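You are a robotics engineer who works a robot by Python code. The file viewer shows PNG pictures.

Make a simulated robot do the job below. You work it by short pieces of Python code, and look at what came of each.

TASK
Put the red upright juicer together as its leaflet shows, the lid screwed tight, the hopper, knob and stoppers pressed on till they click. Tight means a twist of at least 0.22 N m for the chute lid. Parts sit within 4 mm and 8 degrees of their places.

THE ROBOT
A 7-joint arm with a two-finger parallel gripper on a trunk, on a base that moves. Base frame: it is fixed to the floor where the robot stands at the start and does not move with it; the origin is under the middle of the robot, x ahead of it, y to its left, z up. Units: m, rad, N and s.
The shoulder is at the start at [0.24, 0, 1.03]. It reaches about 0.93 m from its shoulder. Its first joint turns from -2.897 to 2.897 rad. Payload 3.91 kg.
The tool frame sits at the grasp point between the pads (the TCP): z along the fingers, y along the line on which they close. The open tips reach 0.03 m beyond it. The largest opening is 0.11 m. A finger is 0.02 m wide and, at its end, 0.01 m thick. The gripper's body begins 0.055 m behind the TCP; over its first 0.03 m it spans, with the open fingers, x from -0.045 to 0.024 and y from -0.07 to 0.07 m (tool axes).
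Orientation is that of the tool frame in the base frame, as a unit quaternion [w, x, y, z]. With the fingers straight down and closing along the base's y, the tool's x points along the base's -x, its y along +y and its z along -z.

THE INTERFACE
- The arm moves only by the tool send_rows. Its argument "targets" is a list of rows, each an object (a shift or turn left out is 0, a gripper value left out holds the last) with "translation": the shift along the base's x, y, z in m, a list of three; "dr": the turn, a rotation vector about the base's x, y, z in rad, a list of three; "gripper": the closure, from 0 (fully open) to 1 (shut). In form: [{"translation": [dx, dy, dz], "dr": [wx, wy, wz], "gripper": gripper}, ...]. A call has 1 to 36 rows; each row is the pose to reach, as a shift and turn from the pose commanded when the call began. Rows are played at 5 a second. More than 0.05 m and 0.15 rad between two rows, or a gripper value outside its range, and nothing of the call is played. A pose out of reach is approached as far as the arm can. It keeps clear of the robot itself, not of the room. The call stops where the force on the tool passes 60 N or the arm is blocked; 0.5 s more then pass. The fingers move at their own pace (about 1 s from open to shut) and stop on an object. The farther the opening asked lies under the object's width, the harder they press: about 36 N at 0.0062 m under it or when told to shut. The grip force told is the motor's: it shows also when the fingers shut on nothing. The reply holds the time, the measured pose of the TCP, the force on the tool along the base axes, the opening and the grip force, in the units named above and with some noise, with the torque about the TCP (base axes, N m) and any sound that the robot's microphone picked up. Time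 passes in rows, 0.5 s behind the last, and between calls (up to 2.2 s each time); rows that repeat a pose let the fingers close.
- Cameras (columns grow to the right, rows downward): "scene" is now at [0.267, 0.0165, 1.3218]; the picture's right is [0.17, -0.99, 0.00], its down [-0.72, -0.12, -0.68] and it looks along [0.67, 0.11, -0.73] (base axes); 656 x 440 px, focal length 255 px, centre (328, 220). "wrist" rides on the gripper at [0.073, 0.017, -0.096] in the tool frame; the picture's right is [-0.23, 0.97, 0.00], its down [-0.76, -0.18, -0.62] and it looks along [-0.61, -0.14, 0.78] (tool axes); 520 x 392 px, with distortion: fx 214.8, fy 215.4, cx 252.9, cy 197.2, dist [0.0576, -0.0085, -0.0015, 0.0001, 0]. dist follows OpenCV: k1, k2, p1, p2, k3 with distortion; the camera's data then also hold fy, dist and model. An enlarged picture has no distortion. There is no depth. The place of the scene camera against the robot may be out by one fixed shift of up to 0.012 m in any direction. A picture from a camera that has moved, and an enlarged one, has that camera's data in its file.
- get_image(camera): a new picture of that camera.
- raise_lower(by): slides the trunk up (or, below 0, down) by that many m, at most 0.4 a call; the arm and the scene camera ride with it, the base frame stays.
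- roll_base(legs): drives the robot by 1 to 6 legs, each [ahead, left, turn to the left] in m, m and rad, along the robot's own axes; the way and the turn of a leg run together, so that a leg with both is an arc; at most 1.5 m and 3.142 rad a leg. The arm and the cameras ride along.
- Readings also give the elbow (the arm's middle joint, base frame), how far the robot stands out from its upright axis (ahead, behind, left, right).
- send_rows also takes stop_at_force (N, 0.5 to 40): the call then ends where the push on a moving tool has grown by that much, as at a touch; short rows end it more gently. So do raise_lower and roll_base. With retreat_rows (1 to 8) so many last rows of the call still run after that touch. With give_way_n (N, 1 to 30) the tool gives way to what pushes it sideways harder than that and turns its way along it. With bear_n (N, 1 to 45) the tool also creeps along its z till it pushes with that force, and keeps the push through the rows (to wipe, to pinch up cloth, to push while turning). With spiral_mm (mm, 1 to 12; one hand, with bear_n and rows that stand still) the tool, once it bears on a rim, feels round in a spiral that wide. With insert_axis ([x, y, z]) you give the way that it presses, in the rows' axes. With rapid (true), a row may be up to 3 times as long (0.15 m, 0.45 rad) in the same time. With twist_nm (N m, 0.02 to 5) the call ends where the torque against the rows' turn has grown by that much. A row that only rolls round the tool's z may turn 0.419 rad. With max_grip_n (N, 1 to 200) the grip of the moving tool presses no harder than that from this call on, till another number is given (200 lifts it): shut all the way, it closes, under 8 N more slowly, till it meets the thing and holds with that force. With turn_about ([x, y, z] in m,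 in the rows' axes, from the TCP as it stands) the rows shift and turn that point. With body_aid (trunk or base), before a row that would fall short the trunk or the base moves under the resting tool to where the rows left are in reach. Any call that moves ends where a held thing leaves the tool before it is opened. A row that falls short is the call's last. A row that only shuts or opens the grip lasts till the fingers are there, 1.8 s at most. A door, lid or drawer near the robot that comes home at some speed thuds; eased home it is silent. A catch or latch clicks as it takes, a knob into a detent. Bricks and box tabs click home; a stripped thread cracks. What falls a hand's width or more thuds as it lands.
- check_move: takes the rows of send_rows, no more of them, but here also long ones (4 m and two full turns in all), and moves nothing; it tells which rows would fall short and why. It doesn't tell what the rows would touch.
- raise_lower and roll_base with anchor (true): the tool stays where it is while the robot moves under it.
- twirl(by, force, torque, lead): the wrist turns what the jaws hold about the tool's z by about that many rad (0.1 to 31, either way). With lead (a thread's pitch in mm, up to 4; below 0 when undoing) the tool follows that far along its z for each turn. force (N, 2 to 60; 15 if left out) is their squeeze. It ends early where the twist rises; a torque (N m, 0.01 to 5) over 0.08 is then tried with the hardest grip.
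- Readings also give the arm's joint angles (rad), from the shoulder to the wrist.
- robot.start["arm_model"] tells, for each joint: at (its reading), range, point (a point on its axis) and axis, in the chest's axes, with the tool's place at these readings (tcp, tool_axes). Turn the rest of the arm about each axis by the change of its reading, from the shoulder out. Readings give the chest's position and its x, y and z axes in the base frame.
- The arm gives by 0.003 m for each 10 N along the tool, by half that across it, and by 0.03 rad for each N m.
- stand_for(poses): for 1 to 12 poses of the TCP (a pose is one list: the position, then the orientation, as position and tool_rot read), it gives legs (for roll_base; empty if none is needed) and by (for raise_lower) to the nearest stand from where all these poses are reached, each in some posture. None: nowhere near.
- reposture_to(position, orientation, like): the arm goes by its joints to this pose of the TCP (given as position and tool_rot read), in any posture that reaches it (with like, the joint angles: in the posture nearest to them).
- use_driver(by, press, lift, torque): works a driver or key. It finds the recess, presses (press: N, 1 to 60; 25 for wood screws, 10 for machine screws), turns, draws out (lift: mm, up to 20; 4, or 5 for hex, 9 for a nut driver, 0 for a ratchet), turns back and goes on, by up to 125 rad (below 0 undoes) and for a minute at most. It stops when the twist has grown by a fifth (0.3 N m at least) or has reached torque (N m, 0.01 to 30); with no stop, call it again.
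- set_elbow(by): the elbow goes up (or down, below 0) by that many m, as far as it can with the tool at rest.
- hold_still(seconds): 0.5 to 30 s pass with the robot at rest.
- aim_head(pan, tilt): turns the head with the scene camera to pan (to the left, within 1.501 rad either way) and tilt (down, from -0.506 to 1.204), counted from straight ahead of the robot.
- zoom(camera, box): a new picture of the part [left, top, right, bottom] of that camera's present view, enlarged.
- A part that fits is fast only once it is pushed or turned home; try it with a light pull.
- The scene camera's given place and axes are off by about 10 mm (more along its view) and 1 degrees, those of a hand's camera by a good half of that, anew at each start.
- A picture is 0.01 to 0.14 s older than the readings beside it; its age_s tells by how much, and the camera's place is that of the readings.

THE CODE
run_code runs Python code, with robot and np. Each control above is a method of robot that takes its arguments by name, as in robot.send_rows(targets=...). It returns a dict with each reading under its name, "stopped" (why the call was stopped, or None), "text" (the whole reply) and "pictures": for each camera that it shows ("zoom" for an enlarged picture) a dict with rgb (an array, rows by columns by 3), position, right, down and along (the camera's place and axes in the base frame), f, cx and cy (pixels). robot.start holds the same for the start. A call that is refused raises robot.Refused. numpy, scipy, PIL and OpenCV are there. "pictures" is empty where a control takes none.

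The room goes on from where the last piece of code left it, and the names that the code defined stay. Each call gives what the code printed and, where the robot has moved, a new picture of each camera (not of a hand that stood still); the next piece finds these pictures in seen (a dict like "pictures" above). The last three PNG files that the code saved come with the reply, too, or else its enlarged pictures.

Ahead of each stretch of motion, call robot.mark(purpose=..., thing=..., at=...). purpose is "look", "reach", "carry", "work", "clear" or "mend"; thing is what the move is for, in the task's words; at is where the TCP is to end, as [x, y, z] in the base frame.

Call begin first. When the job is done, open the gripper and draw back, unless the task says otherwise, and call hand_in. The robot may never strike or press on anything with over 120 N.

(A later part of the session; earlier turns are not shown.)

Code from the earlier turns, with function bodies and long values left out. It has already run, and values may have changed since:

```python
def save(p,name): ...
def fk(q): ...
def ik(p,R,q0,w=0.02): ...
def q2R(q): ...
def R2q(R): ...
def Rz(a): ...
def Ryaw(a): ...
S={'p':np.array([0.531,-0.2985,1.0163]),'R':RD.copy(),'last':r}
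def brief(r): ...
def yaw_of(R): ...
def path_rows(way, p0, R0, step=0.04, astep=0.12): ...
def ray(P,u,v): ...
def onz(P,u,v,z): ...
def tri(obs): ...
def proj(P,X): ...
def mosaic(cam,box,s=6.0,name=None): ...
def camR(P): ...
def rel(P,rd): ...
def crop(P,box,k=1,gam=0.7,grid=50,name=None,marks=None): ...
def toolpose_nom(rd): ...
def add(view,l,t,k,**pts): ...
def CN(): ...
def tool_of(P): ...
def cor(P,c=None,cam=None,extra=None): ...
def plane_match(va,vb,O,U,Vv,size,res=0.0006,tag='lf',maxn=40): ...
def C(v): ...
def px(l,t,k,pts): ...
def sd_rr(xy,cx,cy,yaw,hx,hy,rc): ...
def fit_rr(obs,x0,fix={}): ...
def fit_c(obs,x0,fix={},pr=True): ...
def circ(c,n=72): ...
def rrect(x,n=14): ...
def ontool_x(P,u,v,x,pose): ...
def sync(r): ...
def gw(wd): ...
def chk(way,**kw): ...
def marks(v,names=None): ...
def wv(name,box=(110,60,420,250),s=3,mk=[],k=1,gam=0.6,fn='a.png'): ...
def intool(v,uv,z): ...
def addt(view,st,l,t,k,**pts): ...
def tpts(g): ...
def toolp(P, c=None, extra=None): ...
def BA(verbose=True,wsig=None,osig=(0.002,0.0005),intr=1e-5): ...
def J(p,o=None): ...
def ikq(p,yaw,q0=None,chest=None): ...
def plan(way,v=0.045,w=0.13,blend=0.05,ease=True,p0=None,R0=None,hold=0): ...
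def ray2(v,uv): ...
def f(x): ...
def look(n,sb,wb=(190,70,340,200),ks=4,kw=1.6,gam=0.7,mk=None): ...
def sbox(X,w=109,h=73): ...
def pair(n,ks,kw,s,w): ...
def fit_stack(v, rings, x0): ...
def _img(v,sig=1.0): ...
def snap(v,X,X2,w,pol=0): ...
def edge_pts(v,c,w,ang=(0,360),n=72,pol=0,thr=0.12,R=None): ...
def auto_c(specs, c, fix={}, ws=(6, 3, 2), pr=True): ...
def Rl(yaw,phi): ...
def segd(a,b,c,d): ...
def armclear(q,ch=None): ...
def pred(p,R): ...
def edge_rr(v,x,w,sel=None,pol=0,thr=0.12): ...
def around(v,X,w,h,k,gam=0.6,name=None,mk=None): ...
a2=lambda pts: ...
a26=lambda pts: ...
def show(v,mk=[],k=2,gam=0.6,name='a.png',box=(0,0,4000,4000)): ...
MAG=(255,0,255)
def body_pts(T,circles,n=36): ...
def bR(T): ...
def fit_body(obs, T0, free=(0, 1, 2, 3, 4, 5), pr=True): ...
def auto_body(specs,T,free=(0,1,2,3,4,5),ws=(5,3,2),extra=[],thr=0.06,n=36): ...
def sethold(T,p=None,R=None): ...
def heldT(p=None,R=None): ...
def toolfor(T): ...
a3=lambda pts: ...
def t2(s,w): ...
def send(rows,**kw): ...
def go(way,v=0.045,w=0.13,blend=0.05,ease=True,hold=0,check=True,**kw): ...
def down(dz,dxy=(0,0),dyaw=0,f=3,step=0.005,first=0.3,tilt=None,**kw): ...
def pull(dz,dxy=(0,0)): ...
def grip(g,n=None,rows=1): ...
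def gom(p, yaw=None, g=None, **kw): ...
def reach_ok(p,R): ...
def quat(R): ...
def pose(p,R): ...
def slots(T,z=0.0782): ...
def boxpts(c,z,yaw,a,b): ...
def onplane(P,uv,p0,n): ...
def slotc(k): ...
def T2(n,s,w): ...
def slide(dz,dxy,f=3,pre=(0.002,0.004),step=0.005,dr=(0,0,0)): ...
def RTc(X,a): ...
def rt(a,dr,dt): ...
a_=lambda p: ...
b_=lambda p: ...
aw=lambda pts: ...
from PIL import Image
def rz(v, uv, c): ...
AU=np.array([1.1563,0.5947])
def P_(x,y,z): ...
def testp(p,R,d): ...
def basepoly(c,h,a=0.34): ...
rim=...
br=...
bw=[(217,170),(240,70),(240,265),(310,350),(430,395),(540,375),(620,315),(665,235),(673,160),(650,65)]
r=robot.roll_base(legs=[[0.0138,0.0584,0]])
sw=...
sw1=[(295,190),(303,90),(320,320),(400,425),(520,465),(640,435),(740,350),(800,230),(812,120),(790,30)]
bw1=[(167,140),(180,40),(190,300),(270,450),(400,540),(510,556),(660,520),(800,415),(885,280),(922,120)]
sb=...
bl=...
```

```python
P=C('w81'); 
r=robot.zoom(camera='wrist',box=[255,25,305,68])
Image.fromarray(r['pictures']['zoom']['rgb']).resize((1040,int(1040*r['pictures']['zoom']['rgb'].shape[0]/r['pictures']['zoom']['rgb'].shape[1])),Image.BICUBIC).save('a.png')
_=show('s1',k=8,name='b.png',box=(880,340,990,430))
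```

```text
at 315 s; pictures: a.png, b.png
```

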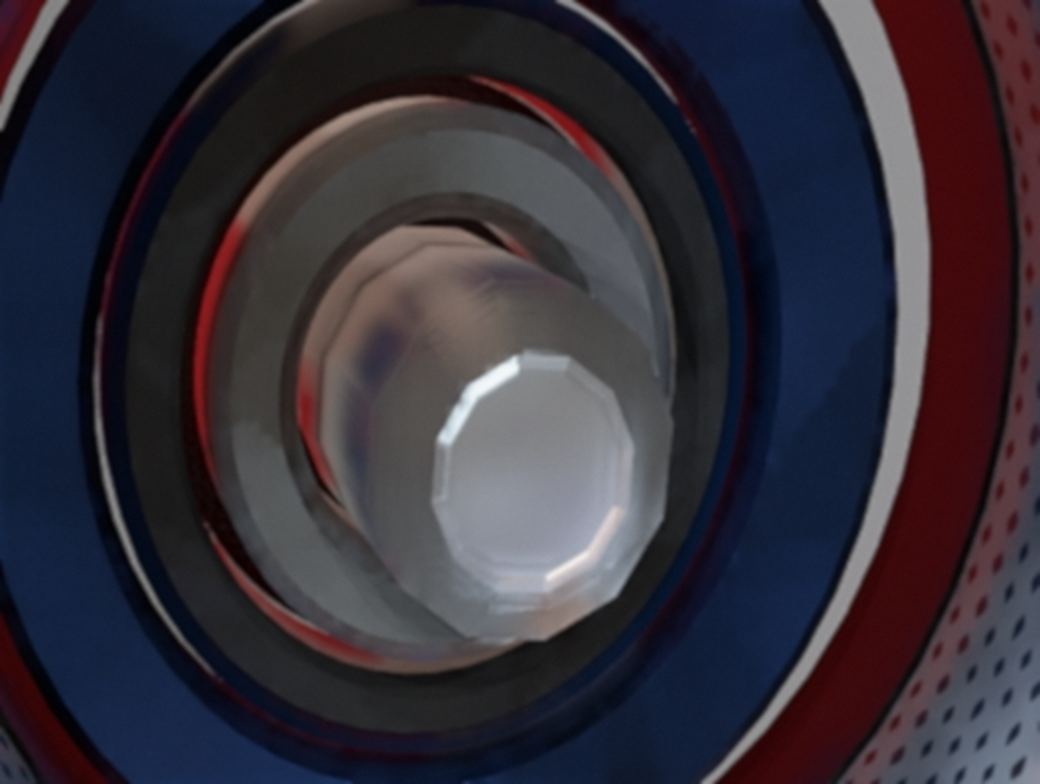

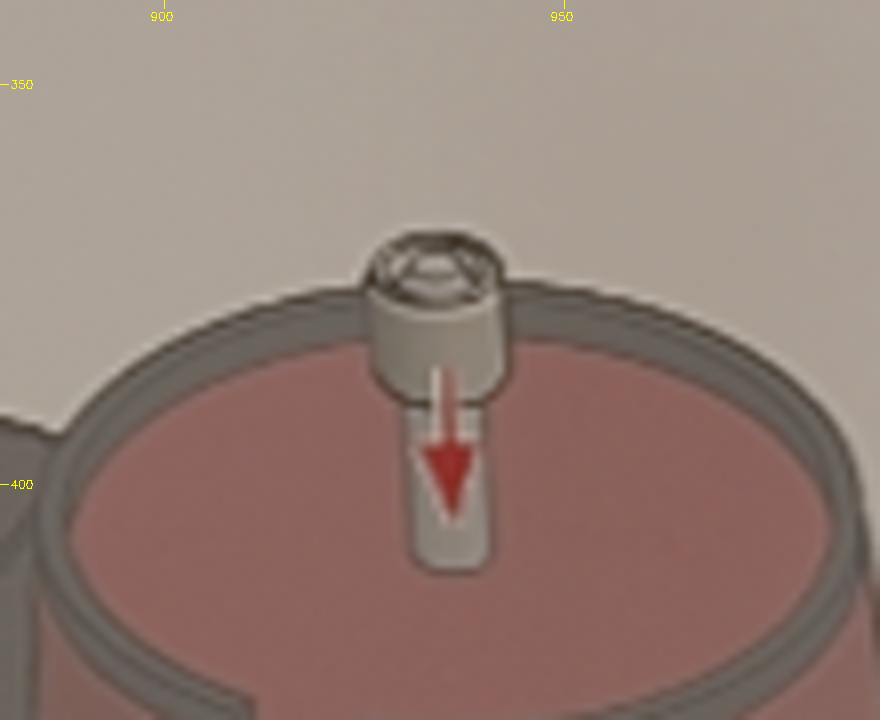

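```python
way=[((1.15,0.30,1.06),1.85,gw(0.05)),((AU[0],AU[1],0.935),1.70,gw(0.04))]
print(chk(way,v=0.05,blend=0.15))
for p_,y_,_ in way:
    q=pred(np.array(p_),Ryaw(y_)); print(q)
```

```text
18 rows: every row is in reach
None
(array([-0.84,  1.76,  1.48,  1.72,  1.37,  1.63,  0.75]), {'elbow': array([0.825, 0.457, 1.237]), 'upper': np.float64(0.221), 'fore': np.float64(0.223), 'elb': np.float64(0.217), 'wrist': np.float64(0.321)})
(array([-0.87,  1.59,  1.69,  0.97,  1.49,  1.48,  1.7 ]), {'elbow': array([0.818, 0.469, 1.168]), 'upper': np.float64(0.17), 'fore': np.float64(0.155), 'elb': np.float64(0.153), 'wrist': np.float64(0.326)})
at 315 s; pictures: scene, wrist
```

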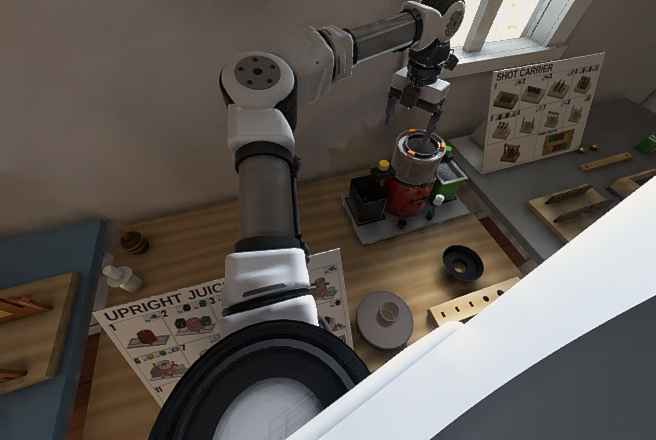

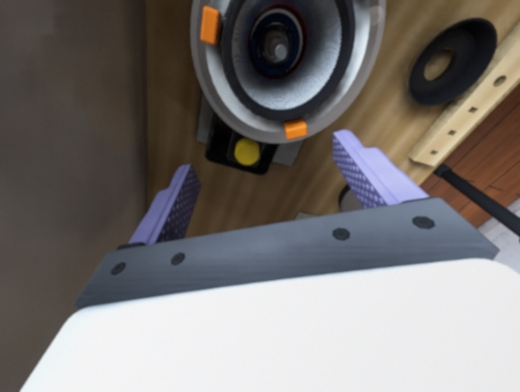

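```python
robot.mark(purpose='reach',thing='auger',at=[AU[0],AU[1],0.855])
r=go(way,v=0.05,blend=0.15)
print(armclear(S['last']['joint angles']))
wv('w82',fn='a.png')
mosaic('scene',sbox((AU[0],AU[1],0.85)),s=6,name='s82')
_=show('s82',k=2,name='b.png')
```

```text
t 319.0 TCP [1.157  0.5954 0.9352] yaw 1.700 z [-0.0009  0.    ] F [0.3, -0.7, 1.2] T [0.0, 0.0, -0.03] w 0.0399 ff 0.0 stop: None
  q [-0.862, 1.573, 1.656, 0.958, 1.52, 1.503, 1.703] elb [0.8189, 0.4654, 1.163] chest [0.5679, 0.1078, 1.165]
  >> joints allow a turn about the tool's z of: [1.222, -4.712]
  meas-cmd mm [0.7 0.7 0.2] [ 0.      0.0009 -0.0005]
{'elbow': array([0.819, 0.468, 1.163]), 'upper': np.float64(0.164), 'fore': np.float64(0.15), 'elb': np.float64(0.147), 'wrist': np.float64(0.328)}
at 319 s; pictures: scene, wrist, a.png, b.png
```

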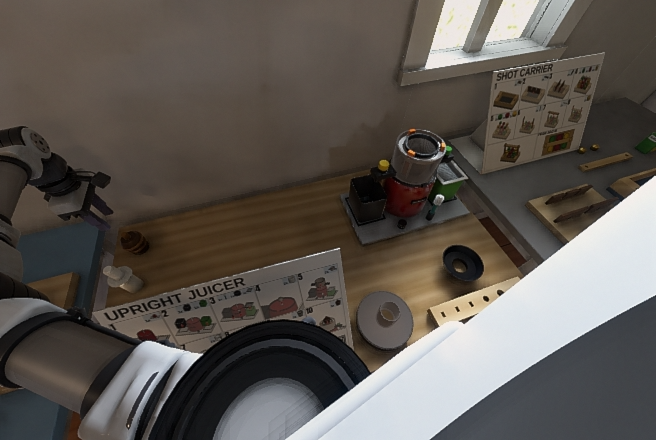

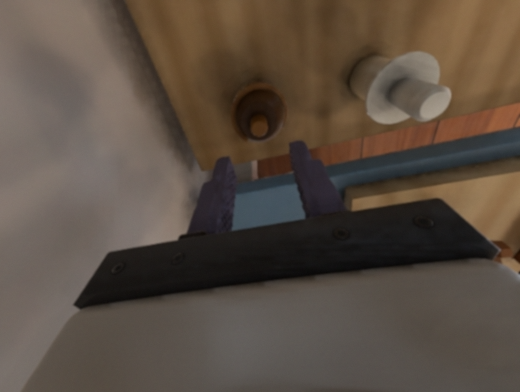

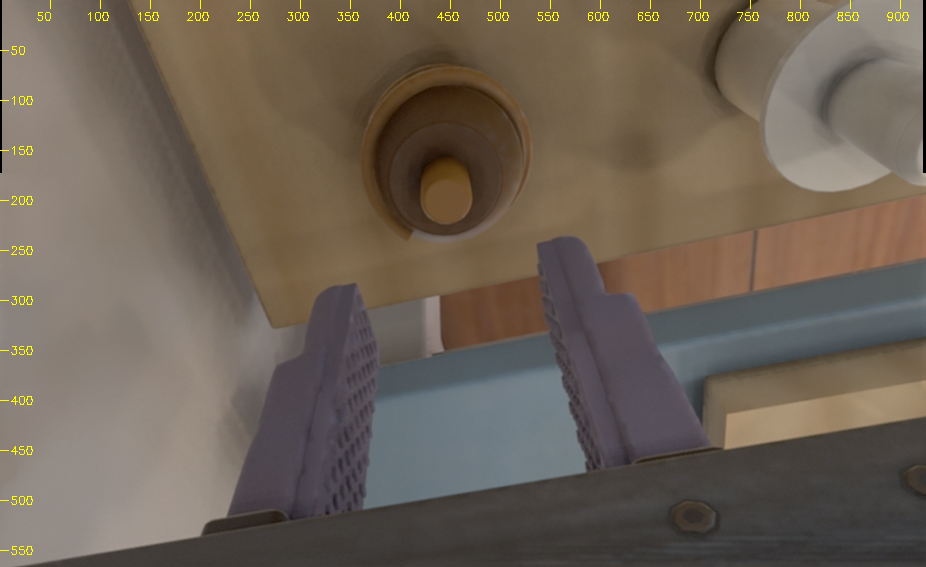

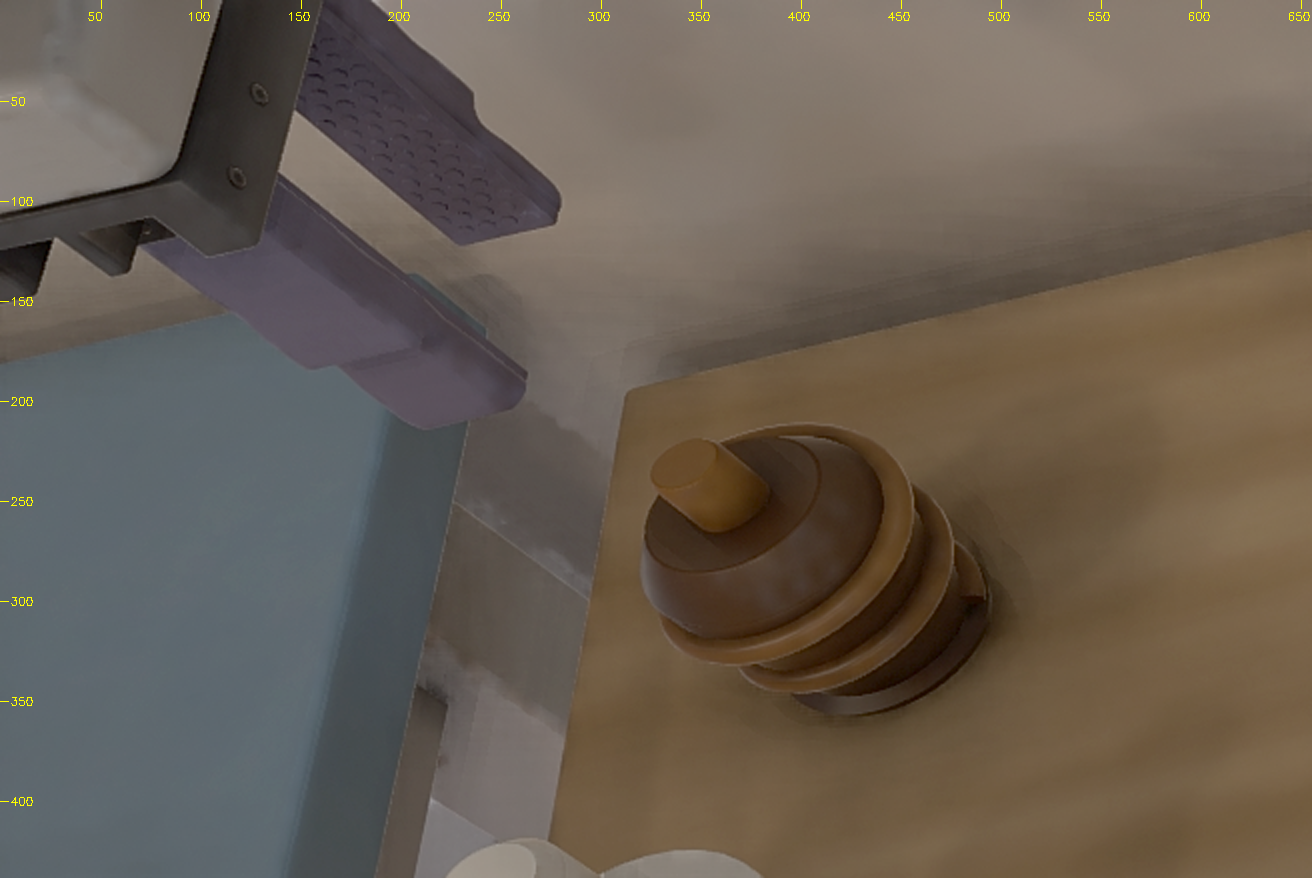

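```python
print(T2(82,(342,232),(446,200)))
print('w only',np.round(onz(C('w82'),446,200,0.8396),4),'s only',np.round(onz(C('s82'),342,232,0.8396),4))
print(pred(np.array([AU[0],AU[1],0.855]),Ryaw(1.7)))
# finger tips in the scene view
for s_ in (-1,1):
    for x_ in (-0.0095,0.0095):
        X=S['p']+S['R']@np.array([x_,s_*0.02,0.031]); print(s_,x_,np.round(np.array(proj(C('s82'),X))*2,0))
wv('w82b',box=(335,35,465,135),s=6,fn='a.png')
```

```text
[1.1574 0.5966 0.8374]
w only [1.1572 0.5961 0.8396] s only [1.1557 0.5944 0.8396]
(array([-0.84,  1.46,  1.71,  0.91,  1.57,  1.4 ,  1.72]), {'elbow': array([0.825, 0.462, 1.122]), 'upper': np.float64(0.126), 'fore': np.float64(0.104), 'elb': np.float64(0.106), 'wrist': np.float64(0.324)})
-1 -0.0095 [[452. 242.]]
-1 0.0095 [[548. 220.]]
1 -0.0095 [[421. 386.]]
1 0.0095 [[520. 363.]]
at 319 s; pictures: a.png
```

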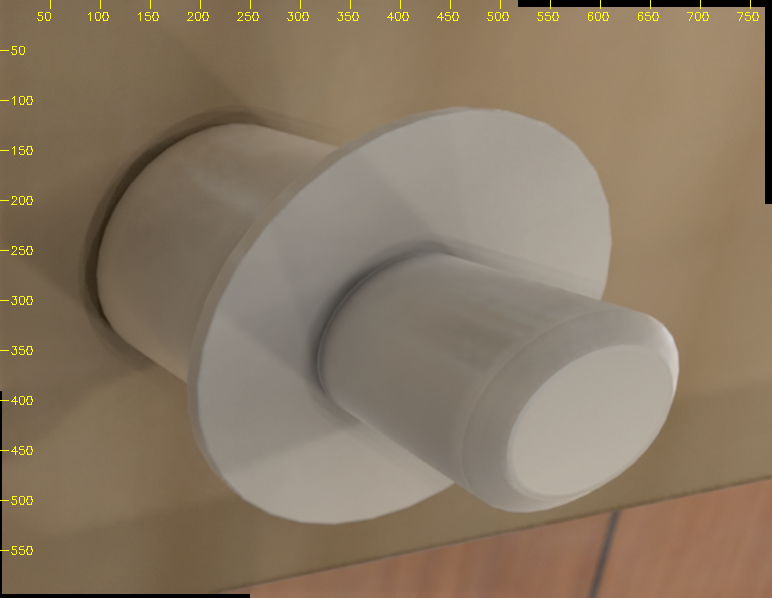

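```python
r=gom((1.1572,0.5962,0.856),1.70,gw(0.028),v=0.03)
print(armclear(S['last']['joint angles']))
wv('w83',box=(170,90,350,230),s=5,fn='a.png')
mosaic('scene',sbox((AU[0],AU[1],0.83)),s=6,name='s83')
_=show('s83',k=2,name='b.png')
```

```text
t 320.7 TCP [1.1561 0.5949 0.8556] yaw 1.700 z [-0.0023 -0.002 ] F [0.6, -0.3, -0.1] T [-0.01, 0.02, 0.01] w 0.033 ff 0.0 stop: None
  q [-0.834, 1.464, 1.71, 0.899, 1.567, 1.398, 1.726] elb [0.825, 0.465, 1.1229] chest [0.5679, 0.1079, 1.165]
  >> joints allow a turn about the tool's z of: [1.222, -4.712]
  meas-cmd mm [-0.4 -0.6 -0.2] [-0.002   0.0023 -0.0004]
{'elbow': array([0.827, 0.462, 1.122]), 'upper': np.float64(0.125), 'fore': np.float64(0.104), 'elb': np.float64(0.105), 'wrist': np.float64(0.325)}
at 321 s; pictures: scene, wrist, a.png, b.png
```

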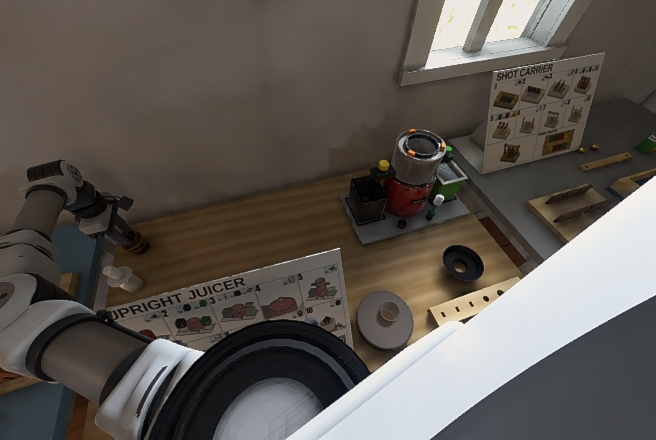

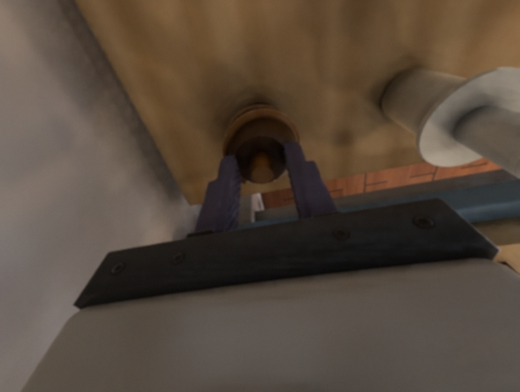

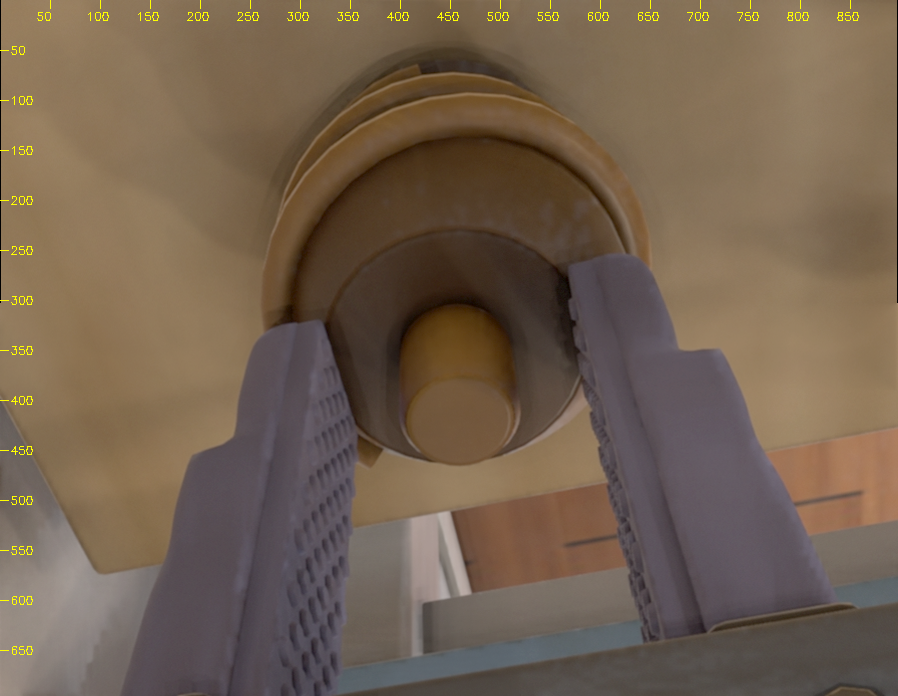

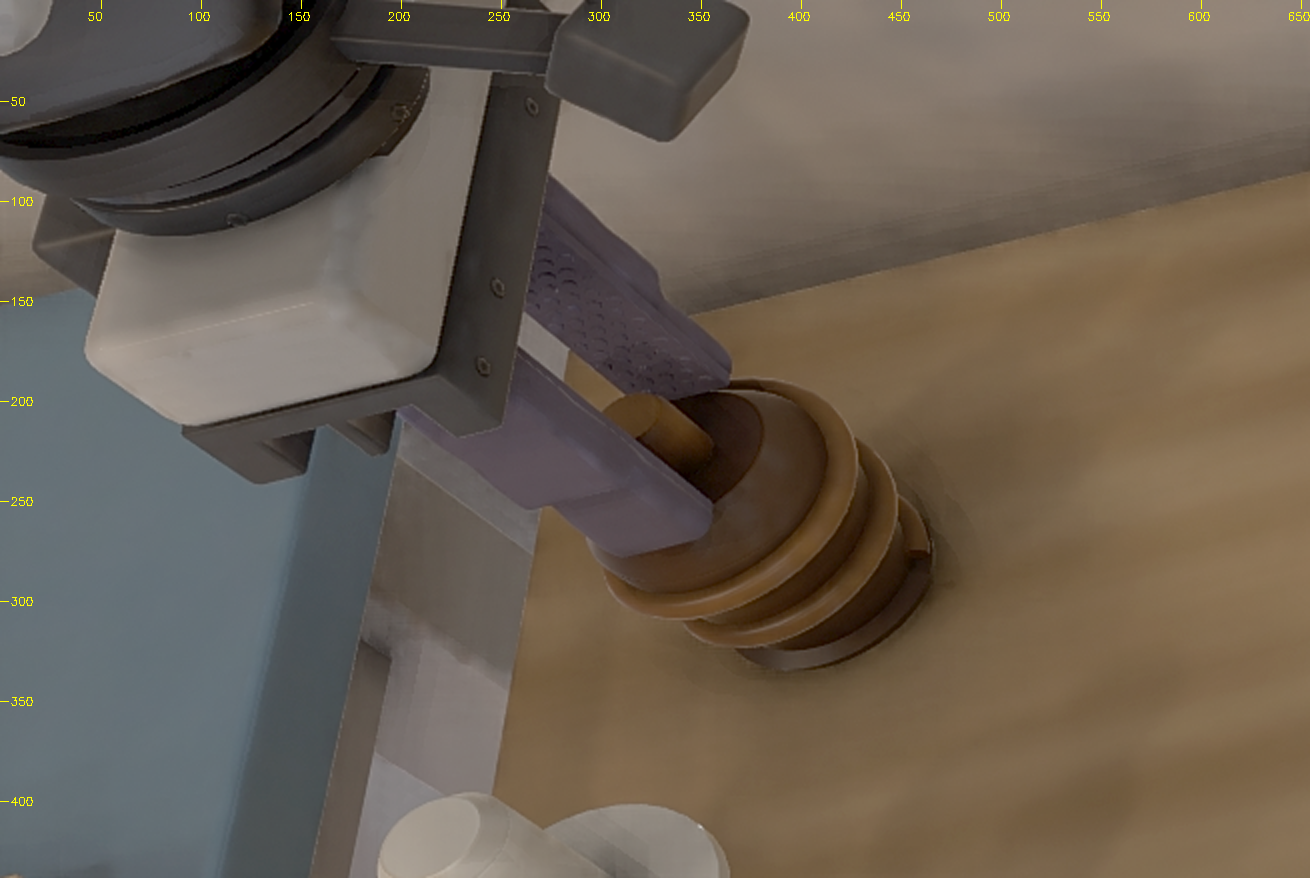

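```python
r=robot.get_image(camera='wrist')
X=onz(C('w83'),460,421,0.8385); print(np.round(X,4), 'in tool',np.round(S['R'].T@(X-S['p']),4))
print(T2(83,(316.5,208.5),(460,421)))
r=grip(1.0,30)
wv('w84',box=(170,90,350,230),s=5,fn='a.png')
mosaic('scene',sbox((AU[0],AU[1],0.83)),s=6,name='s84')
_=show('s84',k=2,name='b.png')
```

```text
[1.1563 0.5976 0.8385] in tool [-0.0027 -0.0005  0.0171]
[1.1565 0.5955 0.8392]
t 321.5 TCP [1.1562 0.5949 0.8556] yaw 1.700 z [-0.0024 -0.0018] F [0.2, 0.2, 0.4] T [0.0, -0.02, -0.01] w 0.0153 ff 27.9 stop: None
  q [-0.834, 1.464, 1.71, 0.897, 1.567, 1.398, 1.726] elb [0.825, 0.465, 1.1229] chest [0.5679, 0.1078, 1.165]
  >> mean force: [0.46, -0.23, -0.13]
  >> joints allow a turn about the tool's z of: [1.222, -4.712]
at 322 s; pictures: scene, wrist, a.png, b.png
```

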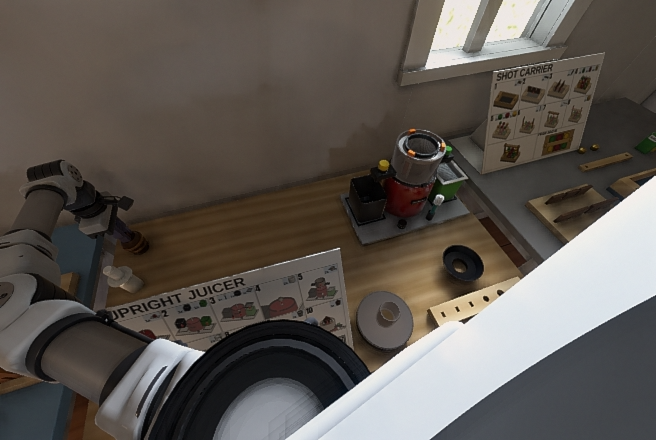

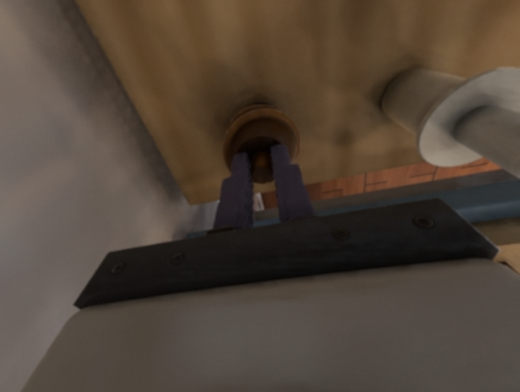

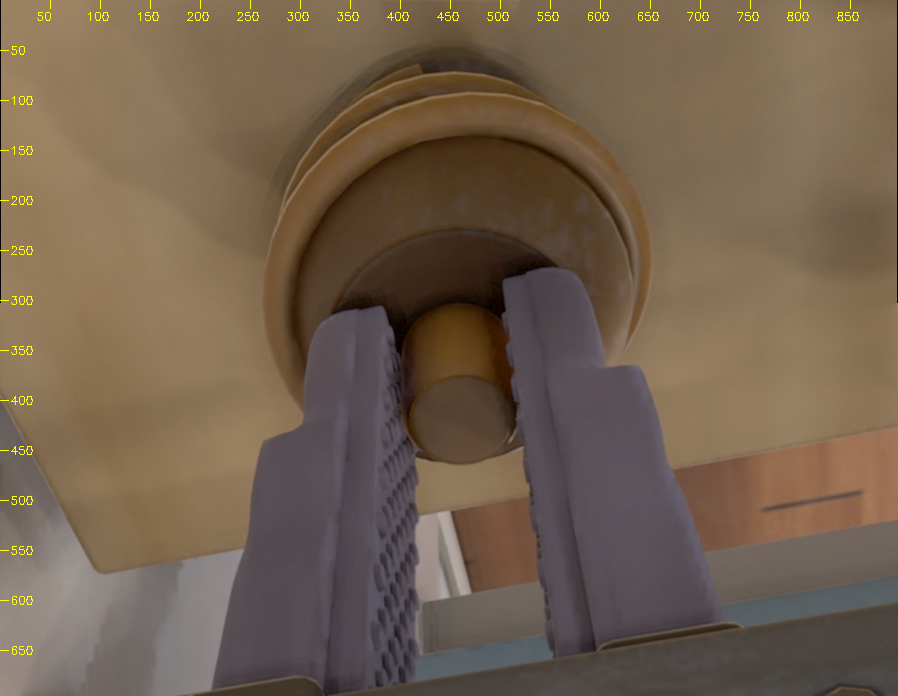

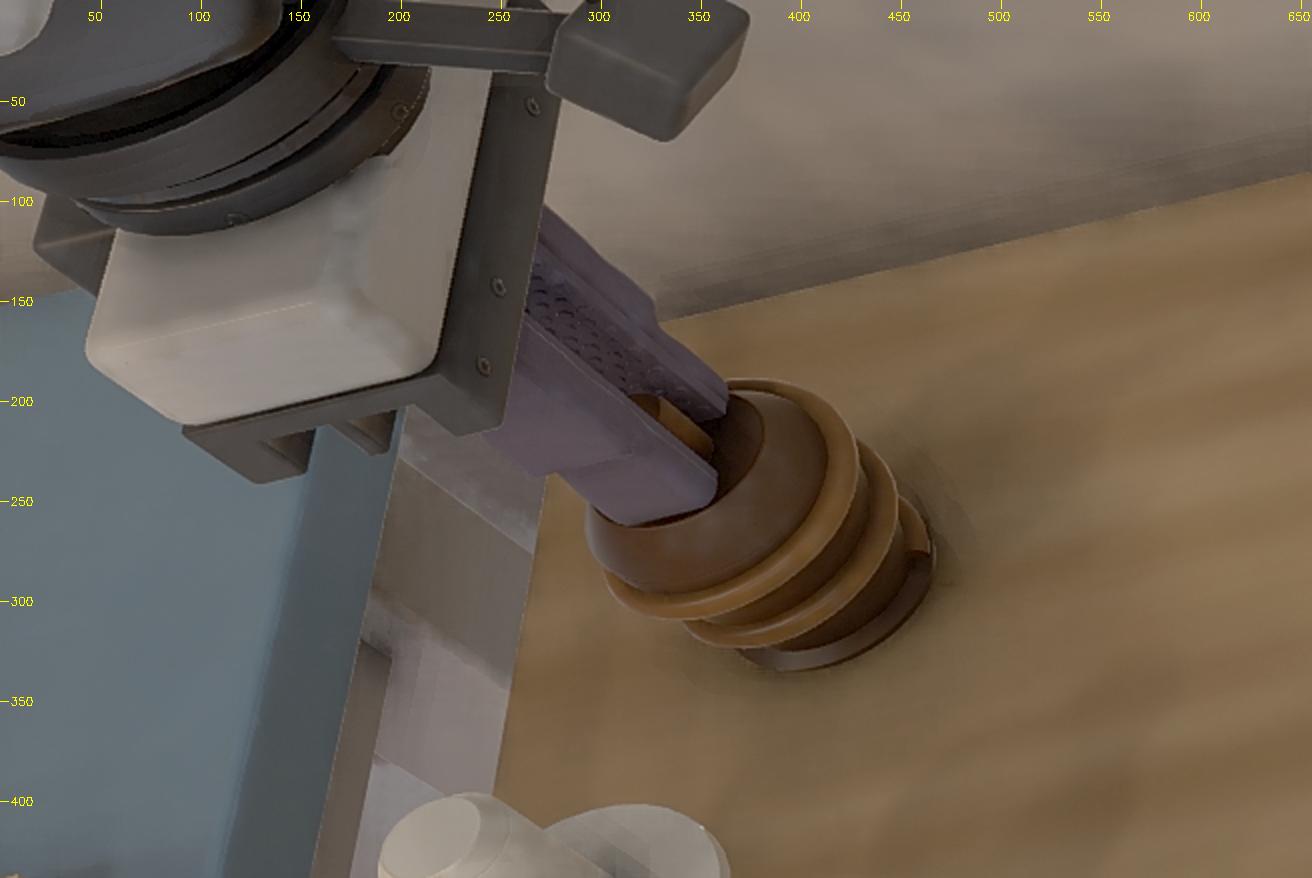

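```python
sethold([1.1564,0.5962,0.759,0,0,0])
SH=np.array([1.1830,-0.2477])
pt,Rt=toolfor([SH[0],SH[1],1.024,0,0,0]); print(pt)
robot.mark(purpose='carry',thing='auger',at=[float(pt[0]),float(pt[1]),1.03])
way=[((1.156,0.595,0.93),None,None),((1.15,0.30,1.10),None,None),((1.17,-0.05,1.135),None,None),(pt,Rt,None)]
chk(way,v=0.045,blend=[0.05,0.15,0.1])
r=go(way,v=0.045,blend=[0.05,0.15,0.1])
wv('w85',box=(150,40,370,230),s=4.5,fn='a.png')
mosaic('scene',sbox((1.183,-0.248,1.04),h=90),s=6,name='s85')
_=show('s85',k=2,name='b.png')
print(heldT())
```

```text
held at [-0.0014 -0.0006  0.0966]
[ 1.1828 -0.249   1.1206]
23 rows: every row is in reach
t 326.7 TCP [ 1.1819 -0.2502  1.1196] yaw 1.698 z [-0.004   0.0015] F [0.1, 1.0, -1.4] T [-0.02, -0.01, 0.0] w 0.0152 ff 28.2 stop: None
  q [0.506, 1.868, 1.635, 0.962, 1.288, 1.688, 0.321] elb [0.9963, 0.0563, 1.2728] chest [0.5693, 0.1085, 1.1699]
  >> joints allow a turn about the tool's z of: [2.618, -3.491]
  meas-cmd mm [-0.9 -1.2 -1.1] [ 0.0032  0.0016 -0.0018]
[ 1.1819 -0.2486  1.0229  0.0032  0.0016 -0.0018]
at 327 s; pictures: scene, wrist, a.png, b.png
```

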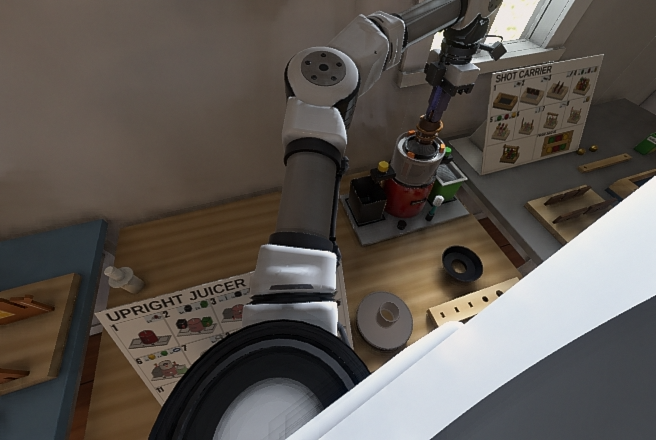

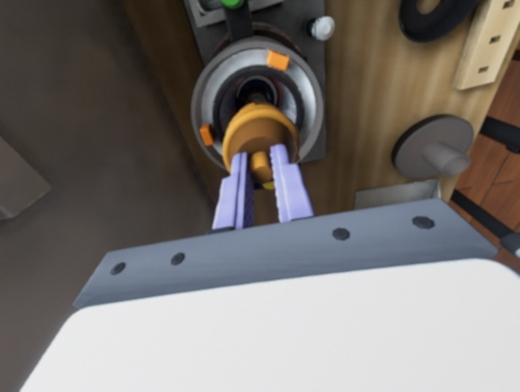

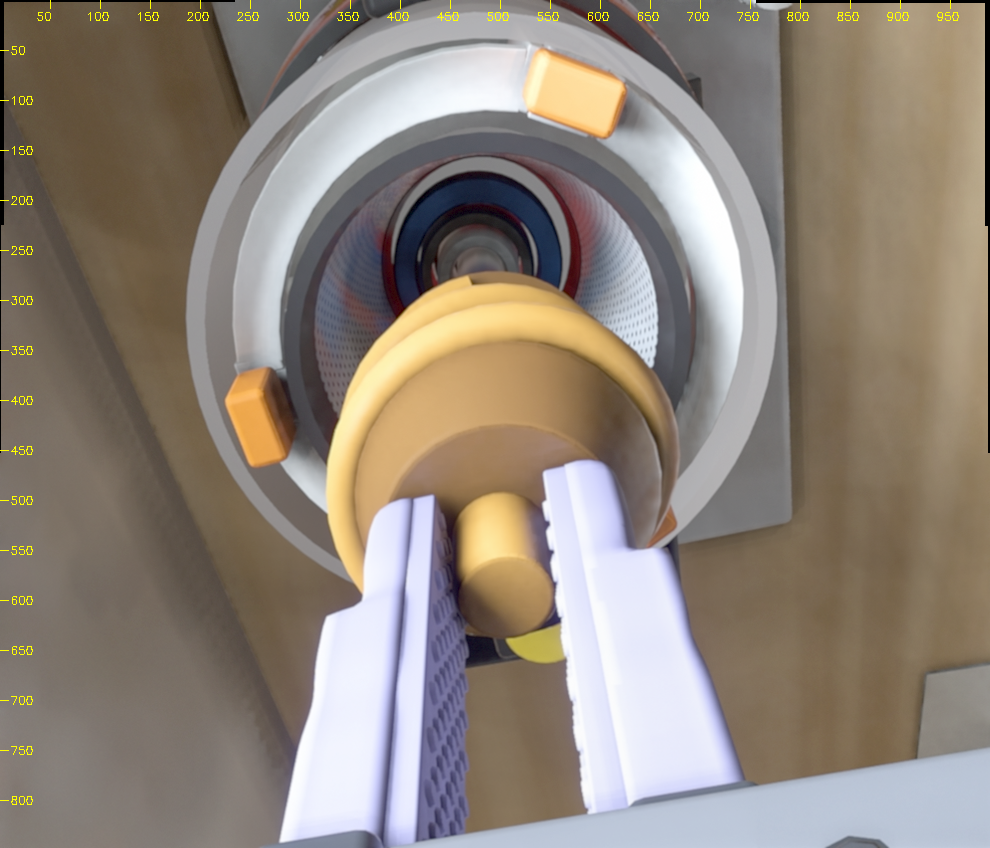

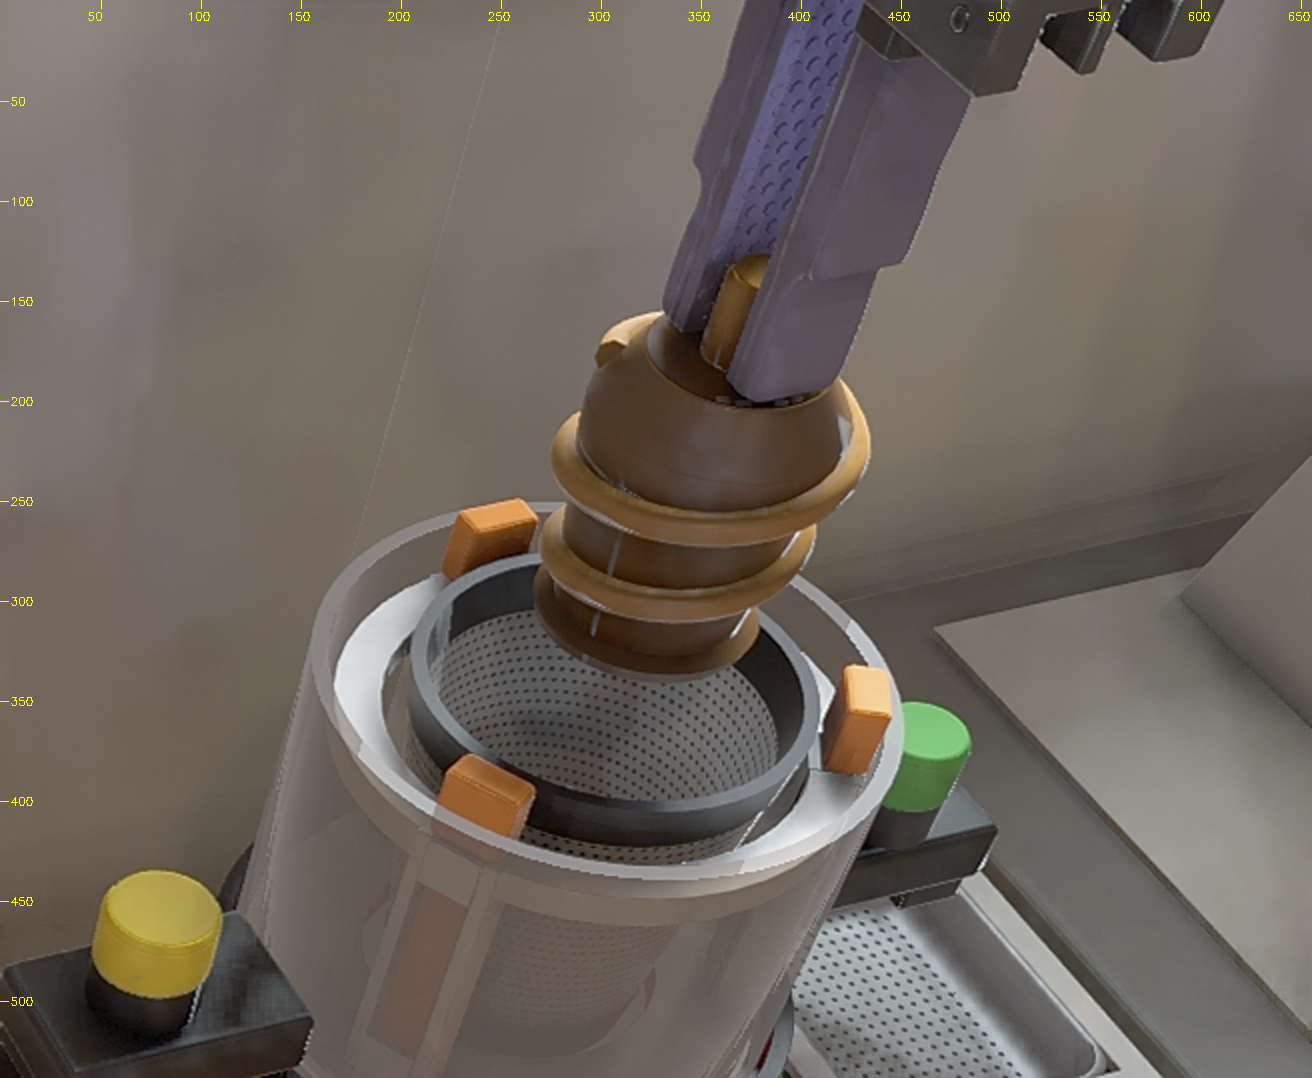

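```python
br5=px(0,0,2,[(310,650),(330,585),(400,527),(510,502),(810,585),(870,645),(903,720),(885,785),(810,850),(690,880),(560,868),(430,815),(335,730)])
b=fit_c([('s85',br5)],[1.183,-0.248,1.0032,0.0656],fix={'z':1.0032})
ab=px(0,0,2,[(534,592),(545,625),(580,657),(625,675),(670,680),(715,671),(748,650),(759,625)])
a=fit_c([('s85',ab)],[1.183,-0.248,1.0229,0.0247],fix={'z':1.0229})
a=fit_c([('s85',ab)],[1.183,-0.248,1.0229,0.0247],fix={'r':0.0247})
bw5=[(187,310),(205,200),(265,110),(350,45),(620,35),(700,100),(755,190),(777,300),(762,400),(715,490),(215,440),(270,530)]
b2=fit_c([('w85',bw5)],[1.183,-0.248,1.0032,0.0656],fix={'z':1.0032})
b3=fit_c([('w85',bw5),('s85',br5)],[1.183,-0.248,1.0032,0.0656])
shw=[(390,500),(420,455),(470,428),(510,423),(555,432),(595,458)]
a2=fit_c([('w85',shw)],[1.183,-0.248,1.0857,0.0189],fix={'z':1.0857,'r':0.0189})
print('pin top',np.round(onz(C('w85'),506,598,1.1027),4))
print('pin84',np.round(intool('w84',(461,419),0.0171),4),'pin85',np.round(intool('w85',(506,598),0.0171),4))
print('base84',np.round(intool('w84',(452,59),0.0946),4),'base85',np.round(intool('w85',(488,271),0.0946),4))
mk=[(circ([1.1819,-0.2486,1.0229,0.0247]),MAG)]
```

```text
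{'cx': 1.1829, 'cy': -0.2475, 'z': 1.0032, 'r': 0.0657} res [-0.4 -0.1  0.6  0.2 -0.1 -0.3  0.5 -0.3 -0.2  0.5  0.4 -0.2 -0.1]
{'cx': 1.1817, 'cy': -0.2509, 'z': 1.0229, 'r': 0.0242} res [-0.  -0.2  0.2  0.3  0.  -0.5 -0.2  0.4]
{'cx': 1.1922, 'cy': -0.2584, 'z': 1.014, 'r': 0.0247} res [-0.  -0.2  0.2  0.3  0.  -0.5 -0.2  0.4]
{'cx': 1.1836, 'cy': -0.2476, 'z': 1.0032, 'r': 0.0657} res [-0.2  0.4 -0.3 -0.5  0.8  0.3 -0.  -0.1 -0.1 -0.1 -0.2  1.8]
{'cx': 1.1835, 'cy': -0.2478, 'z': 1.0027, 'r': 0.0658} res [-0.1  0.4 -0.4 -0.7  0.6  0.1 -0.2 -0.2 -0.1  0.1  0.1  2.1 -0.5 -0.3  0.4  0.  -0.1 -0.2  0.6 -0.2 -0.1  0.6  0.5 -0.2 -0.2]
{'cx': 1.1815, 'cy': -0.2484, 'z': 1.0857, 'r': 0.0189} res [-0.  0. -0. -0. -0.  0.]
pin top [ 1.1818 -0.2477  1.1027]
pin84 [-0.0024 -0.0003  0.0171] pin85 [-0.0026 -0.0003  0.0171]
base84 [0.0219 0.0058 0.0946] base85 [0.0224 0.004  0.0946]
at 327 s; pictures: none, as the robot has not moved
```

```python
import cv2
def ov(view,pts_list,k=3,box=None,gam=0.6,name='a.png'):
    P=C(view); im=P['rgb'].astype(float)/255
    im=(255*im**gam).astype(np.uint8)
    if box is None: box=(0,0,im.shape[1],im.shape[0])
    l,t,r_,b_=box
    im=cv2.resize(np.ascontiguousarray(im[t:b_,l:r_]),None,fx=k,fy=k,interpolation=cv2.INTER_CUBIC)
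    for pts,col in pts_list:
        uv=np.array(proj(P,np.array(pts))).reshape(-1,2)
        for u,v in uv:
            cv2.circle(im,(int(round((u-l)*k)),int(round((v-t)*k))),1,col,-1)
    Image.fromarray(im).save(name)
def ring(c,z,r,n=72):
    a=np.linspace(0,2*np.pi,n,endpoint=False); return np.c_[c[0]+r*np.cos(a),c[1]+r*np.sin(a),np.full(n,z)]
def fingers(w,p=None,R=None):
    p=S['p'] if p is None else p; R=S['R'] if R is None else R
    out=[]
    for s_ in (-1,1):
        for x_ in (-0.0095,0.0095):
            for z_ in np.linspace(-0.02,0.031,14): out.append(p+R@np.array([x_,s_*w/2,z_]))
        for x_ in np.linspace(-0.0095,0.0095,8): out.append(p+R@np.array([x_,s_*w/2,0.031]))
    return np.array(out)
T=heldT()
ov('s85',[(ring(T[:2],1.0229,0.0247),(255,0,255)),(ring(T[:2]+[0.0001,-0.0002],1.0857,0.0189),(255,0,255)),(ring(T[:2]+[0.0001,-0.0002],1.1027,0.0071,24),(255,0,255)),(fingers(0.0152),(0,255,0))],k=4,box=(230,60,470,360))
```

```text
at 327 s; pictures: a.png
```

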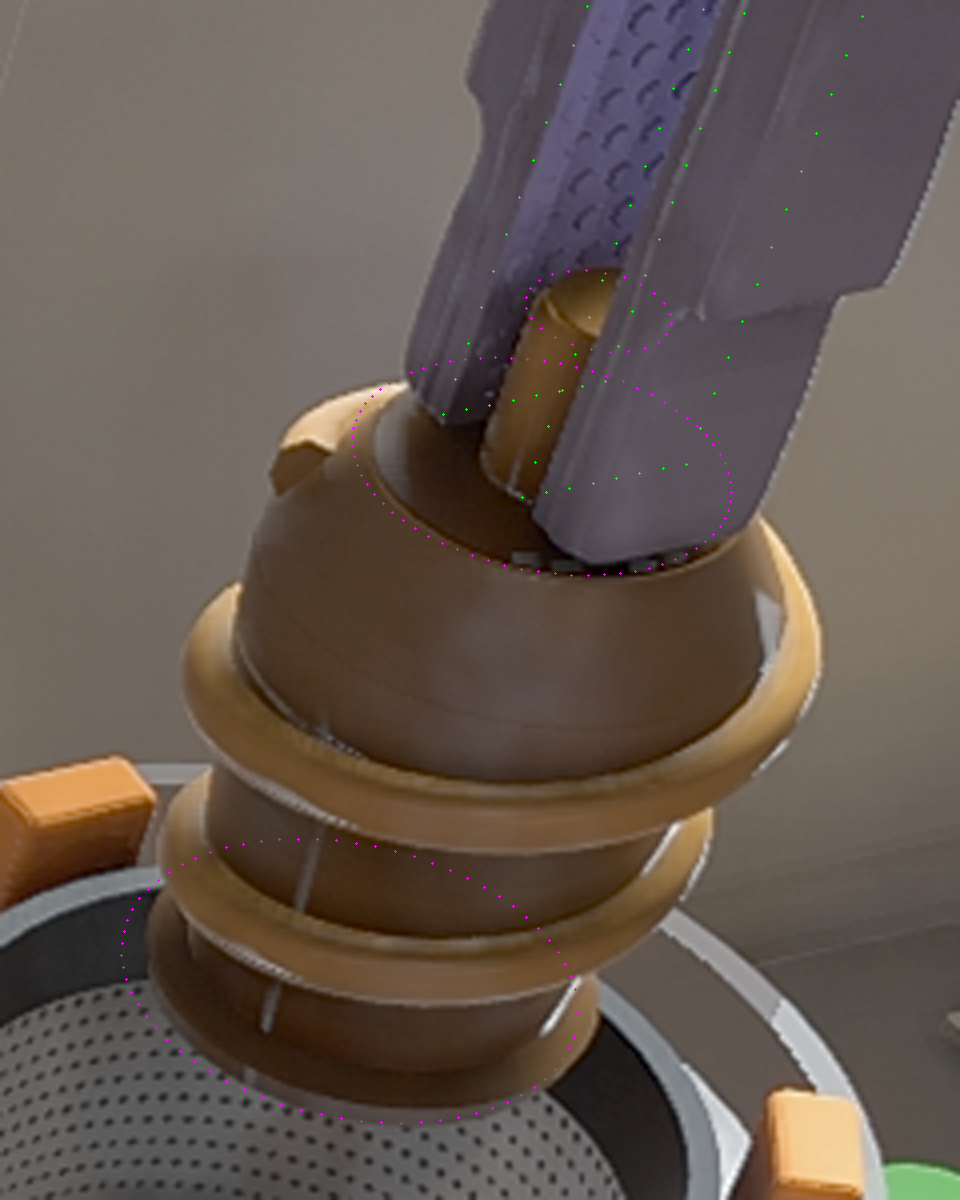

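```python
r=down(0.108,dxy=(0.0018,0.0022),f=3,step=0.006,first=0.2) if down.__doc__ is None and False else None
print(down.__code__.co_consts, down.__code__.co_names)
```

```text
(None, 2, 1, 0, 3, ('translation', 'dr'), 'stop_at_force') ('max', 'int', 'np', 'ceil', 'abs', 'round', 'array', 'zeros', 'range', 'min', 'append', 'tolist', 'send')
at 327 s; pictures: none, as the robot has not moved
```

```python
def lower(h,dxy=(0,0),f=3,step=0.006,nfirst=3,dr=(0,0,0),**kw):
    n=int(np.ceil(h/step)); rows=[]
    for i in range(1,n+1):
        a=min(1,i/nfirst)
        rows.append({'translation':[float(dxy[0]*a),float(dxy[1]*a),float(-h*i/n)],'dr':[float(x*a) for x in dr]})
    return send(rows,stop_at_force=f,**kw)
r=lower(0.108,(0.0018,0.0022),f=3,step=0.005,nfirst=4)
print(heldT())
wv('w86',box=(150,60,370,250),s=4.5,fn='a.png')
mosaic('scene',sbox((1.183,-0.248,1.0),h=73),s=6,name='s86')
_=show('s86',k=2,name='b.png')
```

```text
t 331.0 TCP [ 1.1842 -0.2473  1.0405] yaw 1.700 z [-0.0044 -0.0034] F [-1.3, -0.8, -2.0] T [-0.09, 0.07, 0.0] w 0.0152 ff 28.3 stop: stopped in row 19: the force on the tool changed by as much as was asked; the commanded pose now lies on the row's line, as far along as the tool got
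  q [0.464, 1.768, 1.682, 1.061, 1.34, 1.569, 0.283] elb [1.0105, 0.0687, 1.2386] chest [0.5692, 0.1084, 1.1699]
  >> joints allow a turn about the tool's z of: [2.618, -3.316]
  >> stopped in row 19: the force on the tool changed by as much as was asked; the commanded pose now lies on the row's line, as far along as the tool got
[ 1.1842 -0.2461  0.9439 -0.0017  0.002   0.0004]
at 331 s; pictures: scene, wrist, a.png, b.png
```

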